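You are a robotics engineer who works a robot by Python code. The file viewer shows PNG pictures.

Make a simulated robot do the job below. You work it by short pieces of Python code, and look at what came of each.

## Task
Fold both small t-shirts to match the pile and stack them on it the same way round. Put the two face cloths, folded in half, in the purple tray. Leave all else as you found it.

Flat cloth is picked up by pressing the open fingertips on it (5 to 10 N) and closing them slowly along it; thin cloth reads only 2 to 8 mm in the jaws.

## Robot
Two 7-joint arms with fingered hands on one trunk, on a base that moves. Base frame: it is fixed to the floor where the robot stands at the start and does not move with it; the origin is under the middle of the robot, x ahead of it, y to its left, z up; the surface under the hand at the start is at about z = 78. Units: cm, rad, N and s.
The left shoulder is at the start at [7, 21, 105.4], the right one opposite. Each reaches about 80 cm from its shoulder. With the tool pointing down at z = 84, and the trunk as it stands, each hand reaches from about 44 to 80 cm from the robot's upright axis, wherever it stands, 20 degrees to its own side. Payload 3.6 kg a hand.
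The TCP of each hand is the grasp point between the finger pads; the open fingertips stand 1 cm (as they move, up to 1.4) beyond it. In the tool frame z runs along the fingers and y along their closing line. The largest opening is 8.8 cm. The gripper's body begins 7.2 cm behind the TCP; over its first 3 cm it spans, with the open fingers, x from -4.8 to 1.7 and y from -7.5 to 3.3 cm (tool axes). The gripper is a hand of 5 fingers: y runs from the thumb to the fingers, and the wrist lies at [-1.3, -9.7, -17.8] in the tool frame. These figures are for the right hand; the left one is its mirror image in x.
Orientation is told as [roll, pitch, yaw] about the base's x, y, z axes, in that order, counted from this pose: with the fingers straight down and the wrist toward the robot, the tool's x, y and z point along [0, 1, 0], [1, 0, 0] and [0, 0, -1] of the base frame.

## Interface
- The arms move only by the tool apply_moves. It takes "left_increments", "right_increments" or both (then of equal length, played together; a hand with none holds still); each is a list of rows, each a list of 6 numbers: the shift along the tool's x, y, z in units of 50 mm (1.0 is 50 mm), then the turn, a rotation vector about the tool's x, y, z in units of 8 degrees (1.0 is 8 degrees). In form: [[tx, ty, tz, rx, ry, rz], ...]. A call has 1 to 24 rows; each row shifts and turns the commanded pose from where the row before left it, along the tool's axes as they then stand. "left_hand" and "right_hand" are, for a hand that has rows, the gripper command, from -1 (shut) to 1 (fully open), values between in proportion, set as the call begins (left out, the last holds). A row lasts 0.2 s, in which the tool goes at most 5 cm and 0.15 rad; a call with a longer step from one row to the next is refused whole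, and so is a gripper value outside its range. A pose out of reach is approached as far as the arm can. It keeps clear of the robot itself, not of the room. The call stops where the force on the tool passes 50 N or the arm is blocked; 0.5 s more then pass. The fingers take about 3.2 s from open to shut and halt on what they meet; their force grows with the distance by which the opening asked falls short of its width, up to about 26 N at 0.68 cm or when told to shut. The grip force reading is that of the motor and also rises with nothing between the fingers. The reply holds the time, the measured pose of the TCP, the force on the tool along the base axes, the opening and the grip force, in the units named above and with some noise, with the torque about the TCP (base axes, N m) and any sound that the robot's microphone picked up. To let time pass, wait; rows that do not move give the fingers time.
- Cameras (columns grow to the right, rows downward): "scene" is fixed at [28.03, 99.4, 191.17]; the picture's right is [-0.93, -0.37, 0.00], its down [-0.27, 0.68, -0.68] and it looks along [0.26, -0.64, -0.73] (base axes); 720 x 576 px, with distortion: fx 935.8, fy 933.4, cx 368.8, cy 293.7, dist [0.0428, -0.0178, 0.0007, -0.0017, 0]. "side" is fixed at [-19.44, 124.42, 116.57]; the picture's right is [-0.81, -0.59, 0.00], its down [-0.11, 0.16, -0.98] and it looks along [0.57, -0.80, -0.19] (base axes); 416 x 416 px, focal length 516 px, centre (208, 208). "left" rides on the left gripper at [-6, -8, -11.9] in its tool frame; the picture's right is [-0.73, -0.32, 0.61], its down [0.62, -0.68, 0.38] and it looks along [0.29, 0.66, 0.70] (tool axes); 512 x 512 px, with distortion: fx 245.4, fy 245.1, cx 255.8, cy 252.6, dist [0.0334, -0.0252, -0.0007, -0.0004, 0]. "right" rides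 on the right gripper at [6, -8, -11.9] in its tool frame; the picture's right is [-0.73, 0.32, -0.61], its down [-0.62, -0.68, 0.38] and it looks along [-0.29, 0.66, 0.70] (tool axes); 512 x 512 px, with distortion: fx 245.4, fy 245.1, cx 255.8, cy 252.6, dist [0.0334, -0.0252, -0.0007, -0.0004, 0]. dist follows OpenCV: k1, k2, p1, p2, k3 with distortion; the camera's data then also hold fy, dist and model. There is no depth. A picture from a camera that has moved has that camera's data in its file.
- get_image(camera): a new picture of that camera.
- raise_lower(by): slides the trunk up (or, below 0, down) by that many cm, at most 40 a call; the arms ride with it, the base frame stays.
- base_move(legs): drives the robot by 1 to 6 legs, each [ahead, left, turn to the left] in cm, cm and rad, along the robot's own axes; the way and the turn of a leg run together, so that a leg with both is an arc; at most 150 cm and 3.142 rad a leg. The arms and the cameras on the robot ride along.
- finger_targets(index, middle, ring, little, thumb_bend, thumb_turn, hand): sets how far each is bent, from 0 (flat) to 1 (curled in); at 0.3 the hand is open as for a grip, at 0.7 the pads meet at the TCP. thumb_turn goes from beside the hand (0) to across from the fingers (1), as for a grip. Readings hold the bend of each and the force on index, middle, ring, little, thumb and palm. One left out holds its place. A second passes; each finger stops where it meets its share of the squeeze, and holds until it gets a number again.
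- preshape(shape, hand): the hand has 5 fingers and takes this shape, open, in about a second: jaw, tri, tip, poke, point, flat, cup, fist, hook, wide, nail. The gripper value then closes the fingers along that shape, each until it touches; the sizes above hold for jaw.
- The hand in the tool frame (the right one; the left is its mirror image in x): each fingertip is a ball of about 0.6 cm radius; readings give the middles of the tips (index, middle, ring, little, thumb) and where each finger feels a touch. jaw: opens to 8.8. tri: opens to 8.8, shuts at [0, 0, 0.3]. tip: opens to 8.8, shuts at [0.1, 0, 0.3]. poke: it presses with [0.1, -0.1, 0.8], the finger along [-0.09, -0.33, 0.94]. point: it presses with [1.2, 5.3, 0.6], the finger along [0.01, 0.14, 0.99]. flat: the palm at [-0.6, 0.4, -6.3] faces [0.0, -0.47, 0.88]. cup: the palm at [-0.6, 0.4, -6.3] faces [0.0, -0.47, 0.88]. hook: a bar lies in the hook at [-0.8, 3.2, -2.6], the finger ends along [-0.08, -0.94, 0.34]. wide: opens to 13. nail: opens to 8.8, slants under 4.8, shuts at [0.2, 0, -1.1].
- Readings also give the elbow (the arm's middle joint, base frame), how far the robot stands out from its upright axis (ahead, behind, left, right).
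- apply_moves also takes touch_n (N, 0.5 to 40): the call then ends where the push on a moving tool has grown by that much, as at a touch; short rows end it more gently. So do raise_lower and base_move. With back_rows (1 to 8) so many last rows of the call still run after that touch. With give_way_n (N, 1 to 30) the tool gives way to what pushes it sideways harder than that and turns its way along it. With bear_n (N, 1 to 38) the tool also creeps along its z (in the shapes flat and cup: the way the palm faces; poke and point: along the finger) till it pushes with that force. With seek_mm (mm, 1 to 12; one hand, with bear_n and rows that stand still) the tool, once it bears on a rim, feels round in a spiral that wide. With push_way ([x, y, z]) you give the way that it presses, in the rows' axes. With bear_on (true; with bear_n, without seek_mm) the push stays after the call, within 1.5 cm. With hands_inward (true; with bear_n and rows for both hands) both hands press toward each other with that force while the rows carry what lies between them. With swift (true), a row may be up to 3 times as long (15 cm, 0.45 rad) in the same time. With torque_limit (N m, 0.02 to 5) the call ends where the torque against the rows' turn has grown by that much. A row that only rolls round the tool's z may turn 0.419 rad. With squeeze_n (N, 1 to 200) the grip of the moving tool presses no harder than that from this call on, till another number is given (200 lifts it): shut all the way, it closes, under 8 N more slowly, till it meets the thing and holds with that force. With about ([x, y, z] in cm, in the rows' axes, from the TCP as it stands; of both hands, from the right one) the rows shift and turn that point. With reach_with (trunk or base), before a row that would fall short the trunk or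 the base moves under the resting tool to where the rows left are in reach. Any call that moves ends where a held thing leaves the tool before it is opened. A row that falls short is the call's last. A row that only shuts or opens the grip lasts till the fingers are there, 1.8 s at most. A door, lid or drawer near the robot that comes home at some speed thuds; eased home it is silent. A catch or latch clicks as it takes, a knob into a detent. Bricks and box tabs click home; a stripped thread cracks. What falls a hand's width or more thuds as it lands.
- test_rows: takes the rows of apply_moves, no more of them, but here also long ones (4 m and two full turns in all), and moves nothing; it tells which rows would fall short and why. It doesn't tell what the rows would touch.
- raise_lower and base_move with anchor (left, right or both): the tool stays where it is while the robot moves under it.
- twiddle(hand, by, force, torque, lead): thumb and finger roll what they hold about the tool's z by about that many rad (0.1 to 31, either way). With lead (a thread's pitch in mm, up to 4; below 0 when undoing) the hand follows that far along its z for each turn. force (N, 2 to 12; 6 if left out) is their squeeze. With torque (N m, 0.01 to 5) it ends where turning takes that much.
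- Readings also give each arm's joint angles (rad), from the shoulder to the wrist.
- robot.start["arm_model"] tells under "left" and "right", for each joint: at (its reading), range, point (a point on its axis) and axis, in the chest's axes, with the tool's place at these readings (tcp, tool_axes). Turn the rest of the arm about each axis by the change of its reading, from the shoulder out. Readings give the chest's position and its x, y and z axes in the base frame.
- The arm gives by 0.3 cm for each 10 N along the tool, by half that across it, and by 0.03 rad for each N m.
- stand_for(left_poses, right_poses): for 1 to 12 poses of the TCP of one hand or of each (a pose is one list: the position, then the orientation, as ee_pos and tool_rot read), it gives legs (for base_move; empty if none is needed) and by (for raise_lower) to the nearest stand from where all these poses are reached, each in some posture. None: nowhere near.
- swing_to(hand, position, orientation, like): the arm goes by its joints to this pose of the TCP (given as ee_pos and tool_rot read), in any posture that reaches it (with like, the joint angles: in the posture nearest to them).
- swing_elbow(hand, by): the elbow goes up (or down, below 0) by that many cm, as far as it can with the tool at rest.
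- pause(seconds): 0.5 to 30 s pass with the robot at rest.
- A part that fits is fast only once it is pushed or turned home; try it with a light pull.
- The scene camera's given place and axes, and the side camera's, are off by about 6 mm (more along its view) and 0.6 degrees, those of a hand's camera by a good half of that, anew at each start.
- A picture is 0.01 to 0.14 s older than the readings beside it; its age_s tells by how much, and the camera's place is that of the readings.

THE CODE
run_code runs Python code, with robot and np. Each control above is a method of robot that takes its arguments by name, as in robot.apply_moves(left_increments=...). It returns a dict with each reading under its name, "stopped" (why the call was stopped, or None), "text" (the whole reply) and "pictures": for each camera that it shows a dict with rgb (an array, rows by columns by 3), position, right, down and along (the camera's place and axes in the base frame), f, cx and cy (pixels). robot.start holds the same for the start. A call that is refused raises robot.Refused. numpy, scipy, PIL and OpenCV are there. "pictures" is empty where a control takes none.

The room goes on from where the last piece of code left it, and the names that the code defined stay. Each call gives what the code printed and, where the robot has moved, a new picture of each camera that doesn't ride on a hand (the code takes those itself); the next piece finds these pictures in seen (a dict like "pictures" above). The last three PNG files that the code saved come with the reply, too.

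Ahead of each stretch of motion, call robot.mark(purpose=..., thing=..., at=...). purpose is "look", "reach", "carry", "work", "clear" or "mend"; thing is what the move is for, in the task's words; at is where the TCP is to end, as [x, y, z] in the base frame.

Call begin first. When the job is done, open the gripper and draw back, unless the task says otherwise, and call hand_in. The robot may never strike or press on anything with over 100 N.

Request:
begin()

```text
The code runs in /workdir/runs/start0.
clock: 0.0
left_ee_pos: [51.42, 23.29, 99.48]
left_tool_rot: [0.0, 0.0, 0.002]
left_ft_force: [0.0, 0.0, 0.0]
left_ft_torque: [0.0, 0.0, 0.0]
left_opening: 8.77
left_grip_force: 0.1
left_shape: jaw
left_bend: [0.3, 0.3, 0.3, 0.3, 0.3, 0.97]
left_finger forces: [0.0, 0.0, 0.0, 0.0, 0.0, 0.0]
left_fingertips: [[-0.47, 4.89, 0.17], [0.96, 5.04, 0.28], [2.3, 5.03, -0.11], [3.57, 4.84, -1.63], [-0.02, -5.06, 0.13]]
left_joint angles: [-0.496, 2.297, 0.625, 2.026, 1.574, -0.901, 1.047]
left_elbow: [19.4, 42.8, 123.3]
right_ee_pos: [52.57, -21.56, 93.53]
right_tool_rot: [0.0, 0.002, 0.0]
right_ft_force: [0.0, 0.0, 0.0]
right_ft_torque: [0.0, 0.0, 0.0]
right_opening: 8.77
right_grip_force: 0.0
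right_shape: jaw
right_bend: [0.3, 0.3, 0.3, 0.3, 0.3, 0.97]
right_finger forces: [0.0, 0.0, 0.0, 0.0, 0.0, 0.1]
right_fingertips: [[0.52, 4.96, 0.18], [-0.96, 4.97, 0.32], [-2.28, 4.98, -0.01], [-3.56, 4.85, -1.55], [0.03, -4.96, 0.07]]
right_joint angles: [1.988, 1.016, -1.871, 2.044, -1.925, 1.197, -2.028]
right_elbow: [24.3, -45.6, 112.1]
trunk travel left (down, up): [-59.0, 35.0]
robot x, y, heading: [0.23, -0.41, -0.003]
stands out: [59.0, 27.0, 51.0, 53.0]
chest position: [0.27, -0.0, 105.39]
chest axes: [[1.0, 0.0, -0.0025], [0.0, 1.0, 0.0], [0.0025, 0.0, 1.0]]
at 0 s; pictures: scene, side
```

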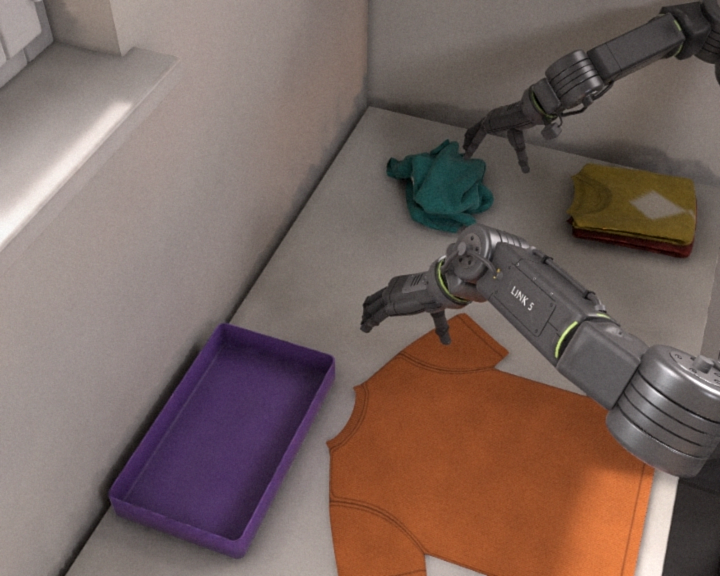

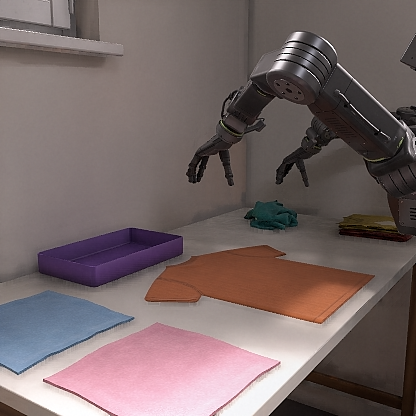

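```python
import numpy as np, cv2, json
from PIL import Image
print(robot.start.keys())
print(robot.start['arm_model'])
P={}
for c in ['scene','side','left','right']:
    r=robot.get_image(camera=c)
    p=r['pictures'][c]
    P[c]=p
    print(c,{k:v for k,v in p.items() if k!='rgb'})
def save(rgb,name,s=2):
    im=Image.fromarray(np.asarray(rgb).astype(np.uint8))
    im=im.resize((int(im.width*s),int(im.height*s)),Image.LANCZOS)
    im.save(name)
save(P['left']['rgb'],'l.png',2); save(P['right']['rgb'],'r.png',2); save(P['scene']['rgb'],'s.png',2)
```

```text
dict_keys(['stopped', 'text', 'clock', 'left_ee_pos', 'left_tool_rot', 'left_ft_force', 'left_ft_torque', 'left_opening', 'left_grip_force', 'left_shape', 'left_bend', 'left_finger forces', 'left_fingertips', 'left_joint angles', 'left_elbow', 'right_ee_pos', 'right_tool_rot', 'right_ft_force', 'right_ft_torque', 'right_opening', 'right_grip_force', 'right_shape', 'right_bend', 'right_finger forces', 'right_fingertips', 'right_joint angles', 'right_elbow', 'trunk travel left (down, up)', 'robot x, y, heading', 'stands out', 'chest position', 'chest axes', 'pictures', 'arm_model'])
{'left': {'at': [-0.49515, 2.29738, 0.62535, 2.0258, 1.57359, -0.90111, 1.04632], 'range': [[-1.15192, 2.96706], [-0.40143, 2.56563], [-2.56563, 2.56563], [0.03491, 2.51327], [-2.86234, 2.86234], [-1.41372, 1.41372], [-3.00197, 3.00197]], 'point': [[6.73, 14.24, 0.03], [6.73, 21.03, 0.03], [9.63, 27.91, 5.42], [19.05, 42.83, 17.99], [27.48, 37.97, 17.14], [41.13, 24.55, 12.09], [44.47, 24.55, 7.71]], 'axis': [[0.0, -1.0, 0.0], [0.8811, 0.0, -0.473], [-0.3142, -0.7475, -0.5852], [0.2291, 0.5386, -0.8109], [-0.6895, 0.6778, 0.2554], [-0.6877, -0.5021, -0.5244], [-0.6061, -0.0005, 0.7954]], 'slides': [False, False, False, False, False, False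, False], 'tcp': [50.92, 23.3, -5.64], 'tool_axes': [[-0.0016, 1.0, -0.0006], [1.0, 0.0016, 0.0054], [0.0054, -0.0006, -1.0]]}, 'right': {'at': [1.98776, 1.01526, -1.87012, 2.0443, -1.92423, 1.1966, -2.0272], 'range': [[-1.15192, 2.96706], [-0.40143, 2.56563], [-2.56563, 2.56563], [0.03491, 2.51327], [-2.86234, 2.86234], [-1.41372, 1.41372], [-3.00197, 3.00197]], 'point': [[6.73, -14.23, 0.03], [6.73, -21.03, 0.03], [11.17, -28.84, 2.01], [24.02, -45.62, 6.8], [31.51, -39.36, 7.03], [42.35, -22.81, 6.17], [45.67, -22.81, 1.79]], 'axis': [[0.0, -1.0, 0.0], [0.4072, 0.0, -0.9133], [0.4817, -0.8496, 0.2148], [-0.1603, 0.1556, 0.9747], [0.5472, 0.8359, -0.0434], [-0.7153, 0.44, -0.543], [0.6047, 0.0001, -0.7965]], 'slides': [False, False, False, False, False, False, False], 'tcp': [52.1, -21.55, -11.58], 'tool_axes': [[-0.0008, 1.0, -0.0005], [1.0, 0.0008, 0.0036], [0.0036, -0.0005, -1.0]]}}
scene {'position': array([ 28.03,  99.4 , 191.17]), 'right': array([-0.9278, -0.373 ,  0.    ]), 'down': array([-0.2719,  0.6763, -0.6846]), 'along': array([ 0.2553, -0.6352, -0.7289]), 'f': 935.8, 'cx': 368.8, 'cy': 293.7, 'fy': 933.4, 'dist': array([ 0.0428, -0.0178,  0.0007, -0.0017,  0.    ]), 'model': 'radial', 'age_s': 0.04}
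side {'position': array([-19.44, 124.42, 116.57]), 'right': array([-0.8105, -0.5857,  0.    ]), 'down': array([-0.1128,  0.1561, -0.9813]), 'along': array([ 0.5747, -0.7954, -0.1926]), 'f': 516.1, 'cx': 208.0, 'cy': 208.0, 'age_s': 0.028}
left {'position': array([ 43.43,  17.33, 111.39]), 'right': array([-0.3212, -0.727 , -0.6069]), 'down': array([-0.6814,  0.6225, -0.385 ]), 'along': array([ 0.6576,  0.2899, -0.6954]), 'f': 245.4, 'cx': 255.8, 'cy': 252.6, 'fy': 245.1, 'dist': array([ 0.0334, -0.0252, -0.0007, -0.0004,  0.    ]), 'model': 'radial', 'age_s': 0.034}
right {'position': array([ 44.65, -15.56, 105.39]), 'right': array([ 0.3237, -0.7251,  0.6079]), 'down': array([-0.681 , -0.6245, -0.3823]), 'along': array([ 0.6568, -0.2902, -0.6959]), 'f': 245.4, 'cx': 255.8, 'cy': 252.6, 'fy': 245.1, 'dist': array([ 0.0334, -0.0252, -0.0007, -0.0004,  0.    ]), 'model': 'radial', 'age_s': 0.025}
at 0 s; pictures: l.png, r.png, s.png
```

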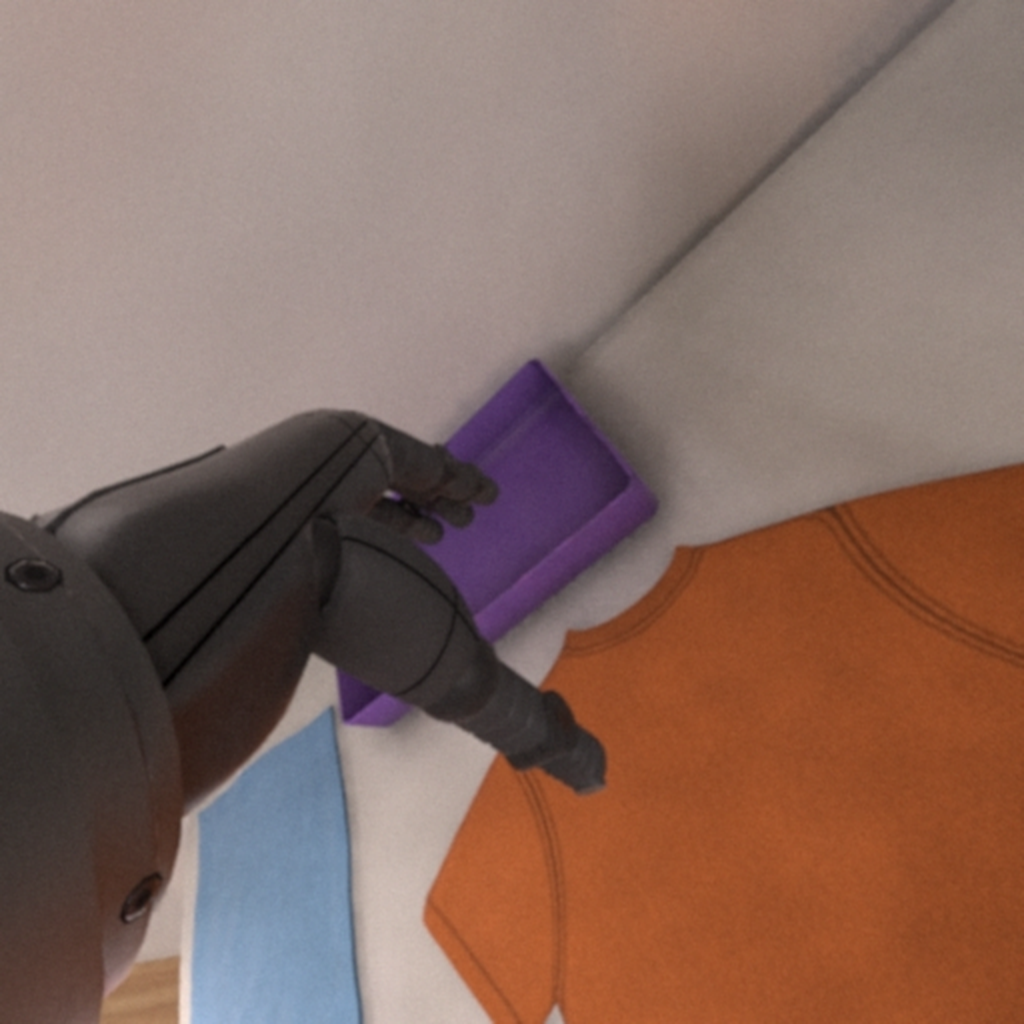

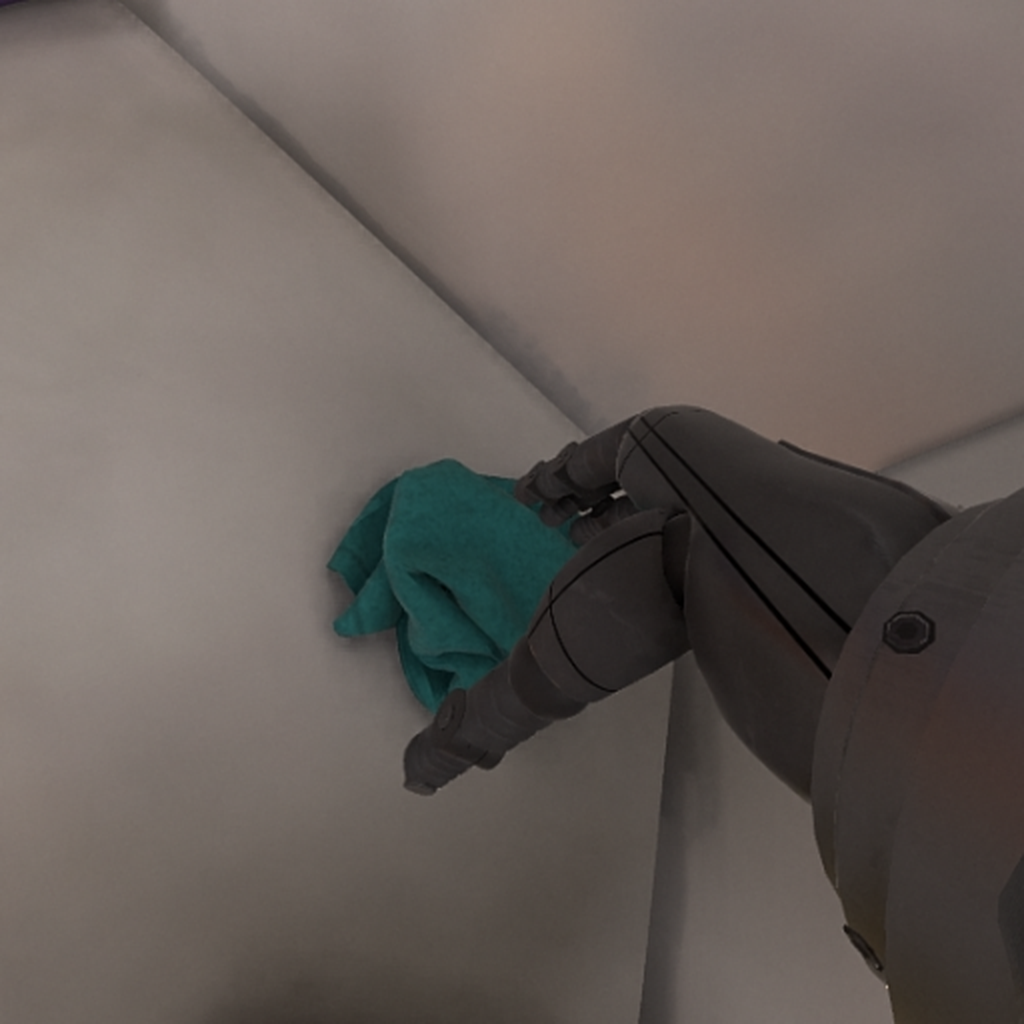

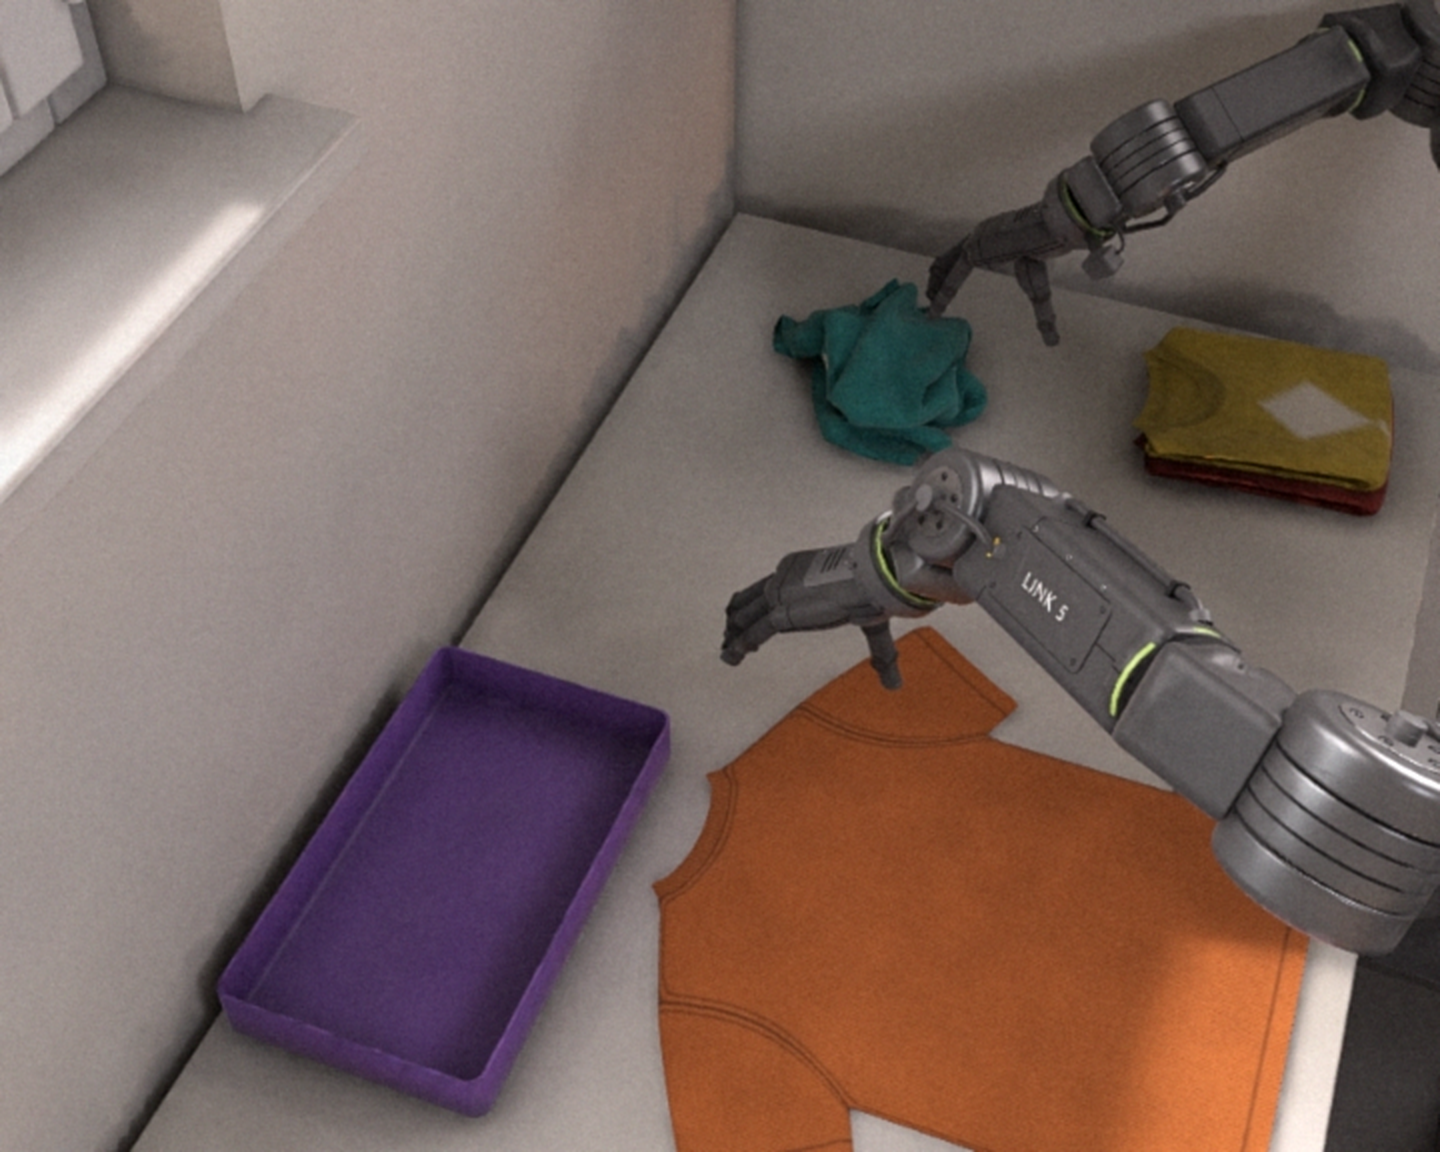

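```python
from PIL import ImageDraw
def proj(p,X):
    X=np.asarray(X,float); d=X-np.asarray(p['position'])
    x=d@np.asarray(p['right']); y=d@np.asarray(p['down']); z=d@np.asarray(p['along'])
    z=np.where(z>1e-3,z,np.nan)
    a=x/z;b=y/z
    if 'dist' in p and p['dist'] is not None:
        k1,k2,p1,p2,k3=p['dist']; r2=a*a+b*b
        bad=r2>2.6
        rad=1+k1*r2+k2*r2*r2+k3*r2**3
        a,b=a*rad+2*p1*a*b+p2*(r2+2*a*a), b*rad+p1*(r2+2*b*b)+2*p2*a*b
        a=np.where(bad,np.nan,a)
    return np.stack([p['f']*a+p['cx'],p.get('fy',p['f'])*b+p['cy']],-1)
def ray(p,u,v):
    K=np.array([[p['f'],0,p['cx']],[0,p.get('fy',p['f']),p['cy']],[0,0,1]])
    D=np.asarray(p['dist'],float) if 'dist' in p else np.zeros(5)
    a,b=cv2.undistortPoints(np.array([[[u,v]]],float),K,D).ravel()
    d=np.asarray(p['right'])*a+np.asarray(p['down'])*b+np.asarray(p['along'])
    return np.asarray(p['position'],float),d/np.linalg.norm(d)
def onplane(p,u,v,z=78):
    o,d=ray(p,u,v); return o+d*(z-o[2])/d[2]
def tri(obs):
    A=np.zeros((3,3));b=np.zeros(3)
    for p,u,v in obs:
        o,d=ray(p,u,v);M=np.eye(3)-np.outer(d,d);A+=M;b+=M@o
    X=np.linalg.solve(A,b)
    return X,[float(np.linalg.norm(np.cross(X-ray(p,u,v)[0],ray(p,u,v)[1]))) for p,u,v in obs]
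def top(p,name=None,xr=(15,95),yr=(-60,110),z=78,s=8,grid=10,gain=1.0):
    # picture: up = +x, left = +y
    xs=np.arange(xr[1],xr[0],-1/s); ys=np.arange(yr[1],yr[0],-1/s)
    X,Y=np.meshgrid(xs,ys,indexing='ij')
    uv=proj(p,np.stack([X,Y,np.full_like(X,z)],-1))
    uv=np.nan_to_num(uv,nan=-100).astype(np.float32)
    out=cv2.remap(np.asarray(p['rgb']).astype(np.uint8),uv[...,0],uv[...,1],cv2.INTER_CUBIC)
    out=np.clip(out*gain,0,255).astype(np.uint8)
    im=Image.fromarray(out)
    if grid:
        d=ImageDraw.Draw(im,'RGBA')
        for x in range(int(np.ceil(xr[0]/grid)*grid),int(xr[1])+1,grid):
            r=(xr[1]-x)*s; d.line([(0,r),(im.width,r)],fill=(255,255,255,70)); d.text((2,r+1),str(x),fill=(255,255,0,255))
        for y in range(int(np.ceil(yr[0]/grid)*grid),int(yr[1])+1,grid):
            c=(yr[1]-y)*s; d.line([(c,0),(c,im.height)],fill=(255,255,255,70)); d.text((c+2,2),str(y),fill=(0,255,255,255))
    if name: im.save(name)
    return im
top(P['scene'],'t1.png',xr=(10,100),yr=(-70,70),s=10,gain=1.3)
top(P['side'],'t2.png',xr=(10,100),yr=(-60,110),s=8)
save(P['side']['rgb'],'side.png',3)
```

```text
at 0 s; pictures: t1.png, t2.png, side.png
```

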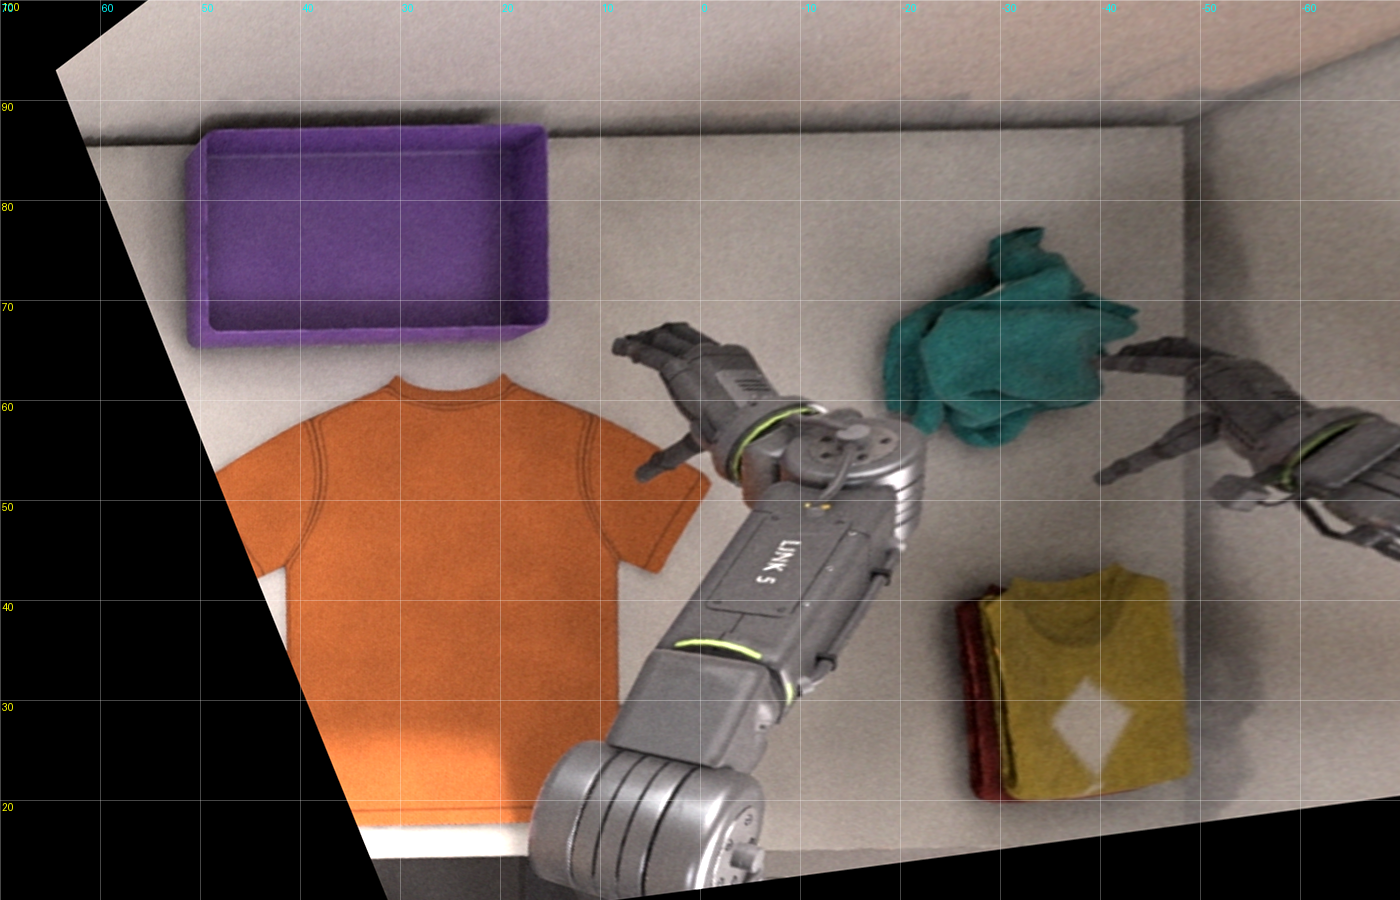

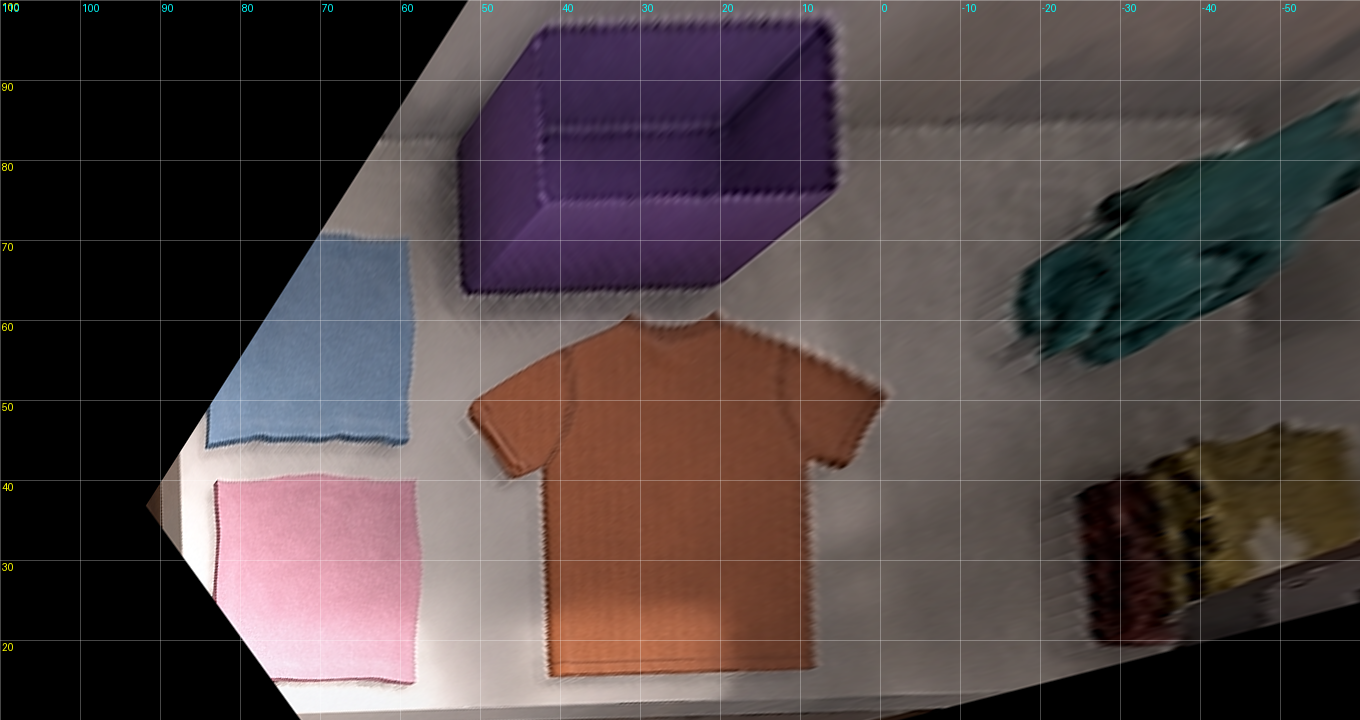

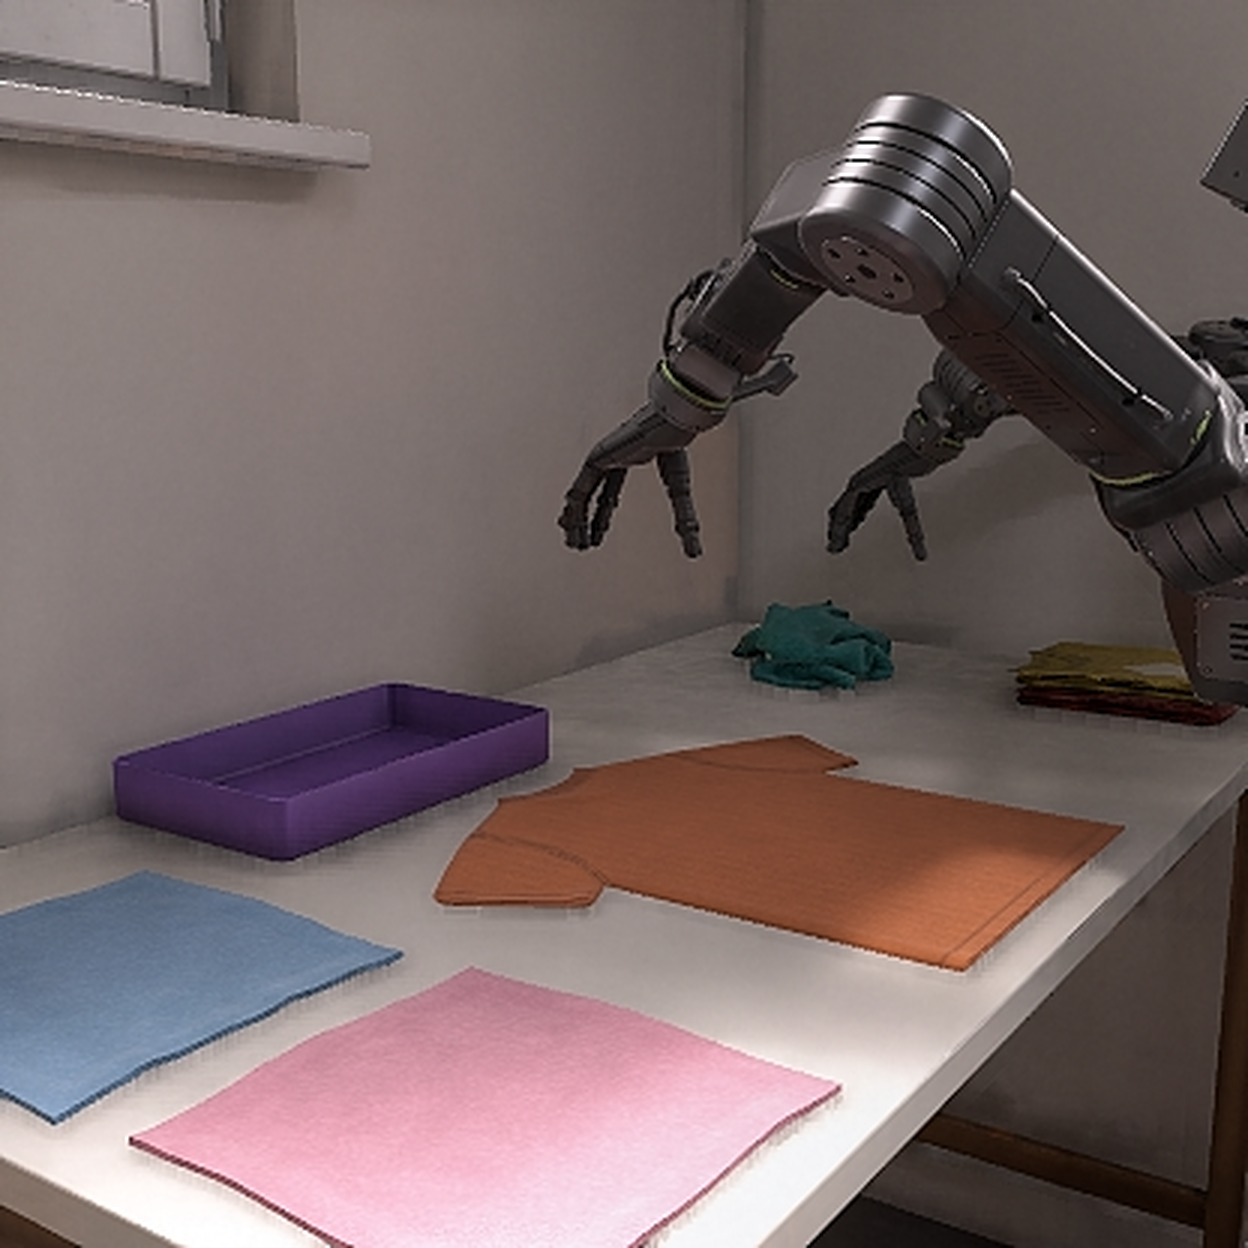

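```python
def avg(c,n=6):
    ps=[robot.get_image(camera=c)['pictures'][c] for _ in range(n)]
    p=dict(ps[-1]); p['rgb']=np.mean([q['rgb'] for q in ps],0); return p
P0={c:avg(c) for c in ['scene','side','left','right']}
def crop(p,box,name=None,s=5,gain=1.0,gamma=1.0,tick=20):
    a=np.asarray(p['rgb'],float)[box[1]:box[3],box[0]:box[2]]
    a=np.clip(255*(a*gain/255)**gamma,0,255).astype(np.uint8)
    im=Image.fromarray(a).resize((a.shape[1]*s,a.shape[0]*s),Image.BICUBIC)
    if tick:
        d=ImageDraw.Draw(im,'RGBA')
        for u in range((box[0]//tick+1)*tick,box[2],tick):
            c=(u-box[0]+.5)*s; d.line([(c,0),(c,8)],fill=(255,255,0,255)); d.text((c+2,8),str(u),fill=(255,255,0,255))
        for v in range((box[1]//tick+1)*tick,box[3],tick):
            c=(v-box[1]+.5)*s; d.line([(0,c),(8,c)],fill=(255,255,0,255)); d.text((10,c-4),str(v),fill=(255,255,0,255))
    if name: im.save(name)
    return im
crop(P0['scene'],(550,140,720,280),'a.png',s=7,gain=1.8)
crop(P0['scene'],(370,120,520,250),'b.png',s=8,gain=2.2)
crop(P0['side'],(230,180,416,260),'c.png',s=7,gain=2.2)
print(robot.get_image(camera='side')['text'])
```

```text
taken
at 0 s; pictures: a.png, b.png, c.png
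```

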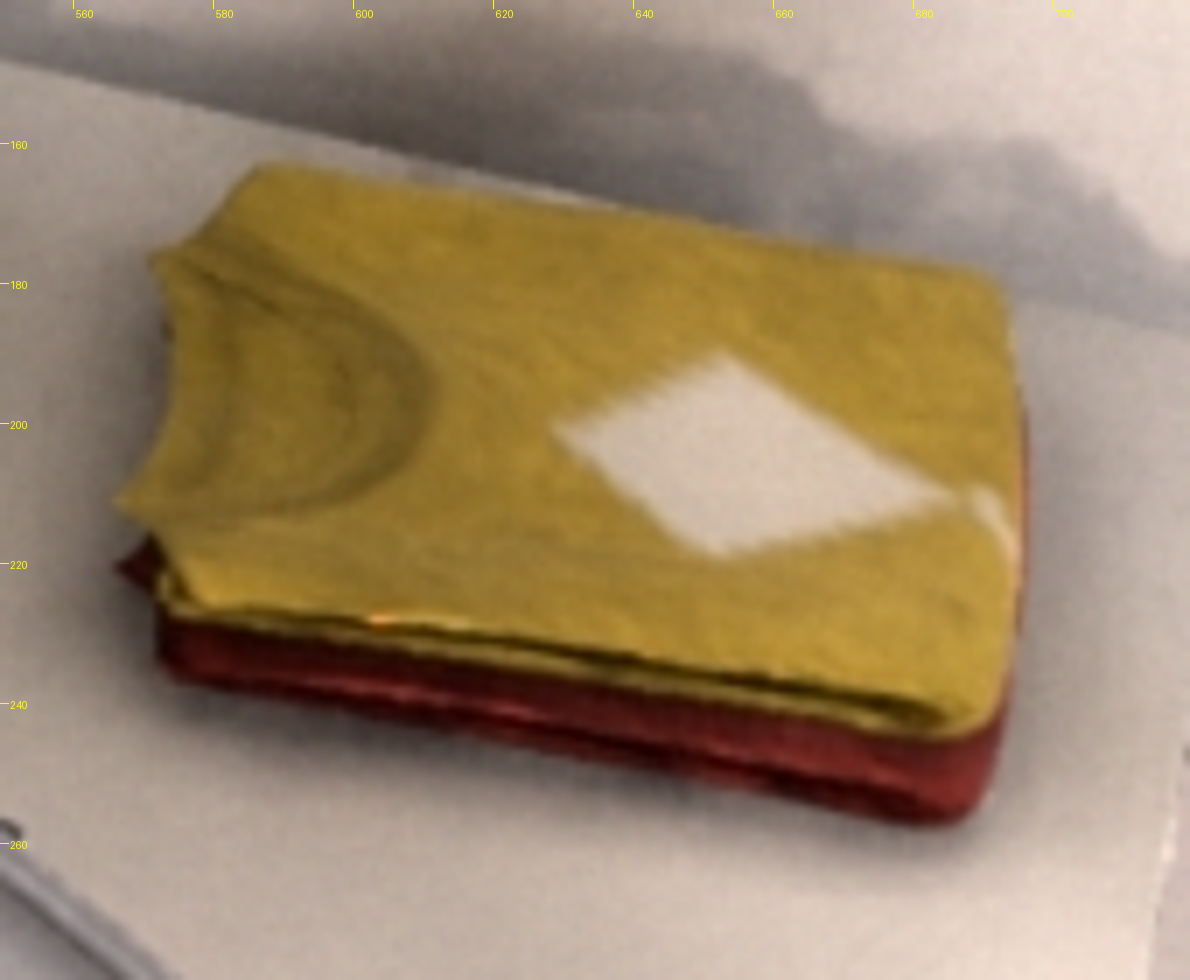

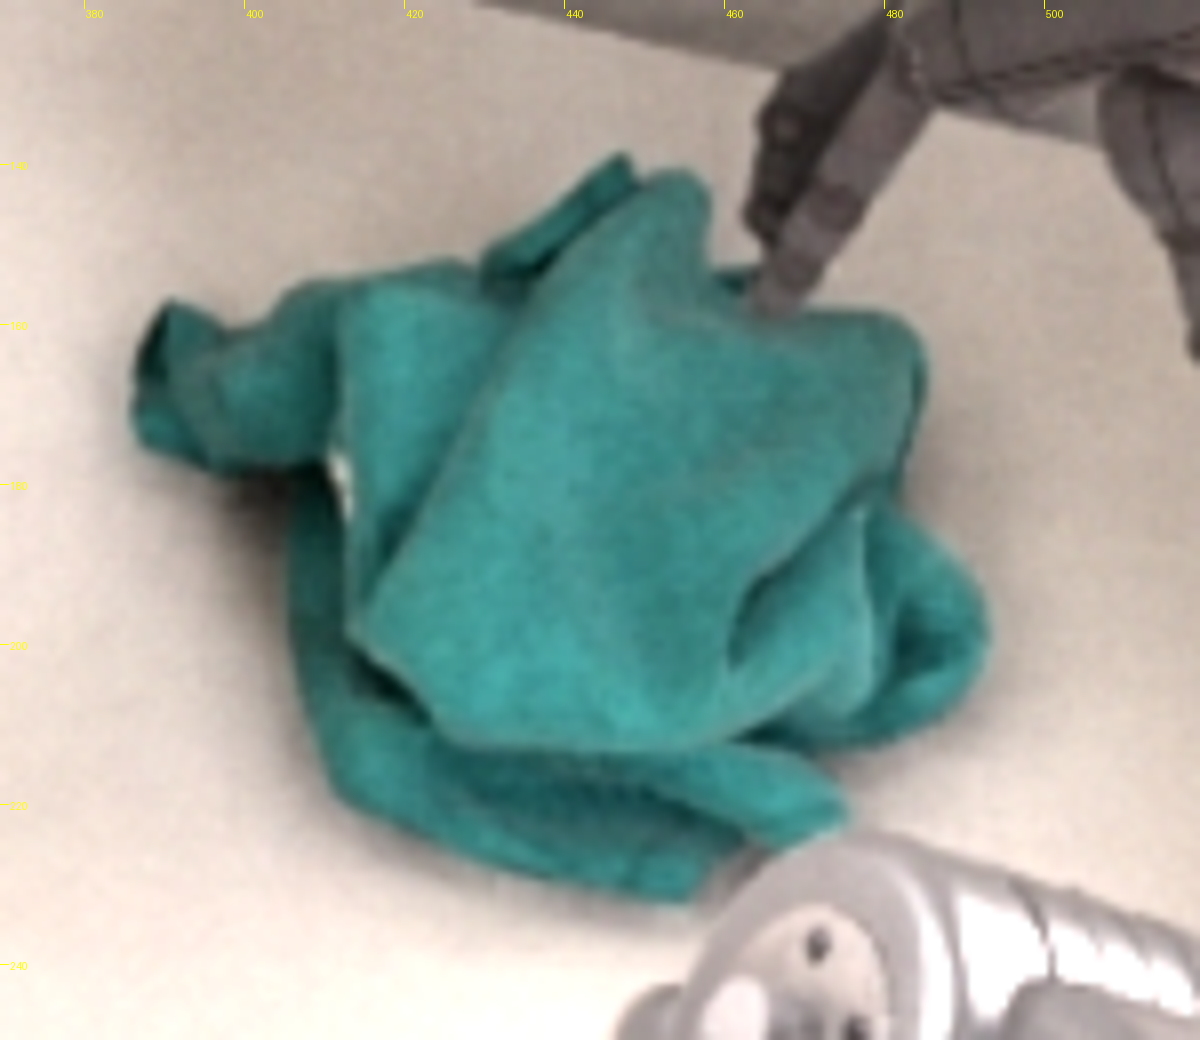

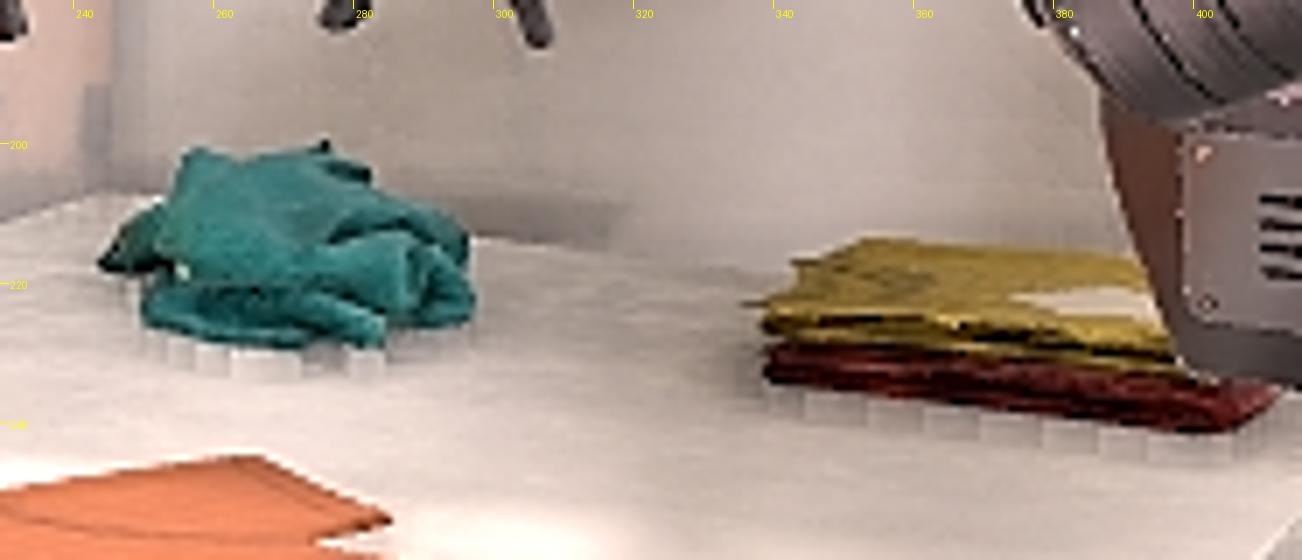

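```python
crop(P0['scene'],(90,280,720,576),'a.png',s=3,gain=1.2)
crop(P0['left'],(80,160,512,512),'b.png',s=4,gain=1.2)
crop(P0['side'],(0,140,416,416),'c.png',s=4,gain=1.2)
```

```text
at 0 s; pictures: a.png, b.png, c.png
```

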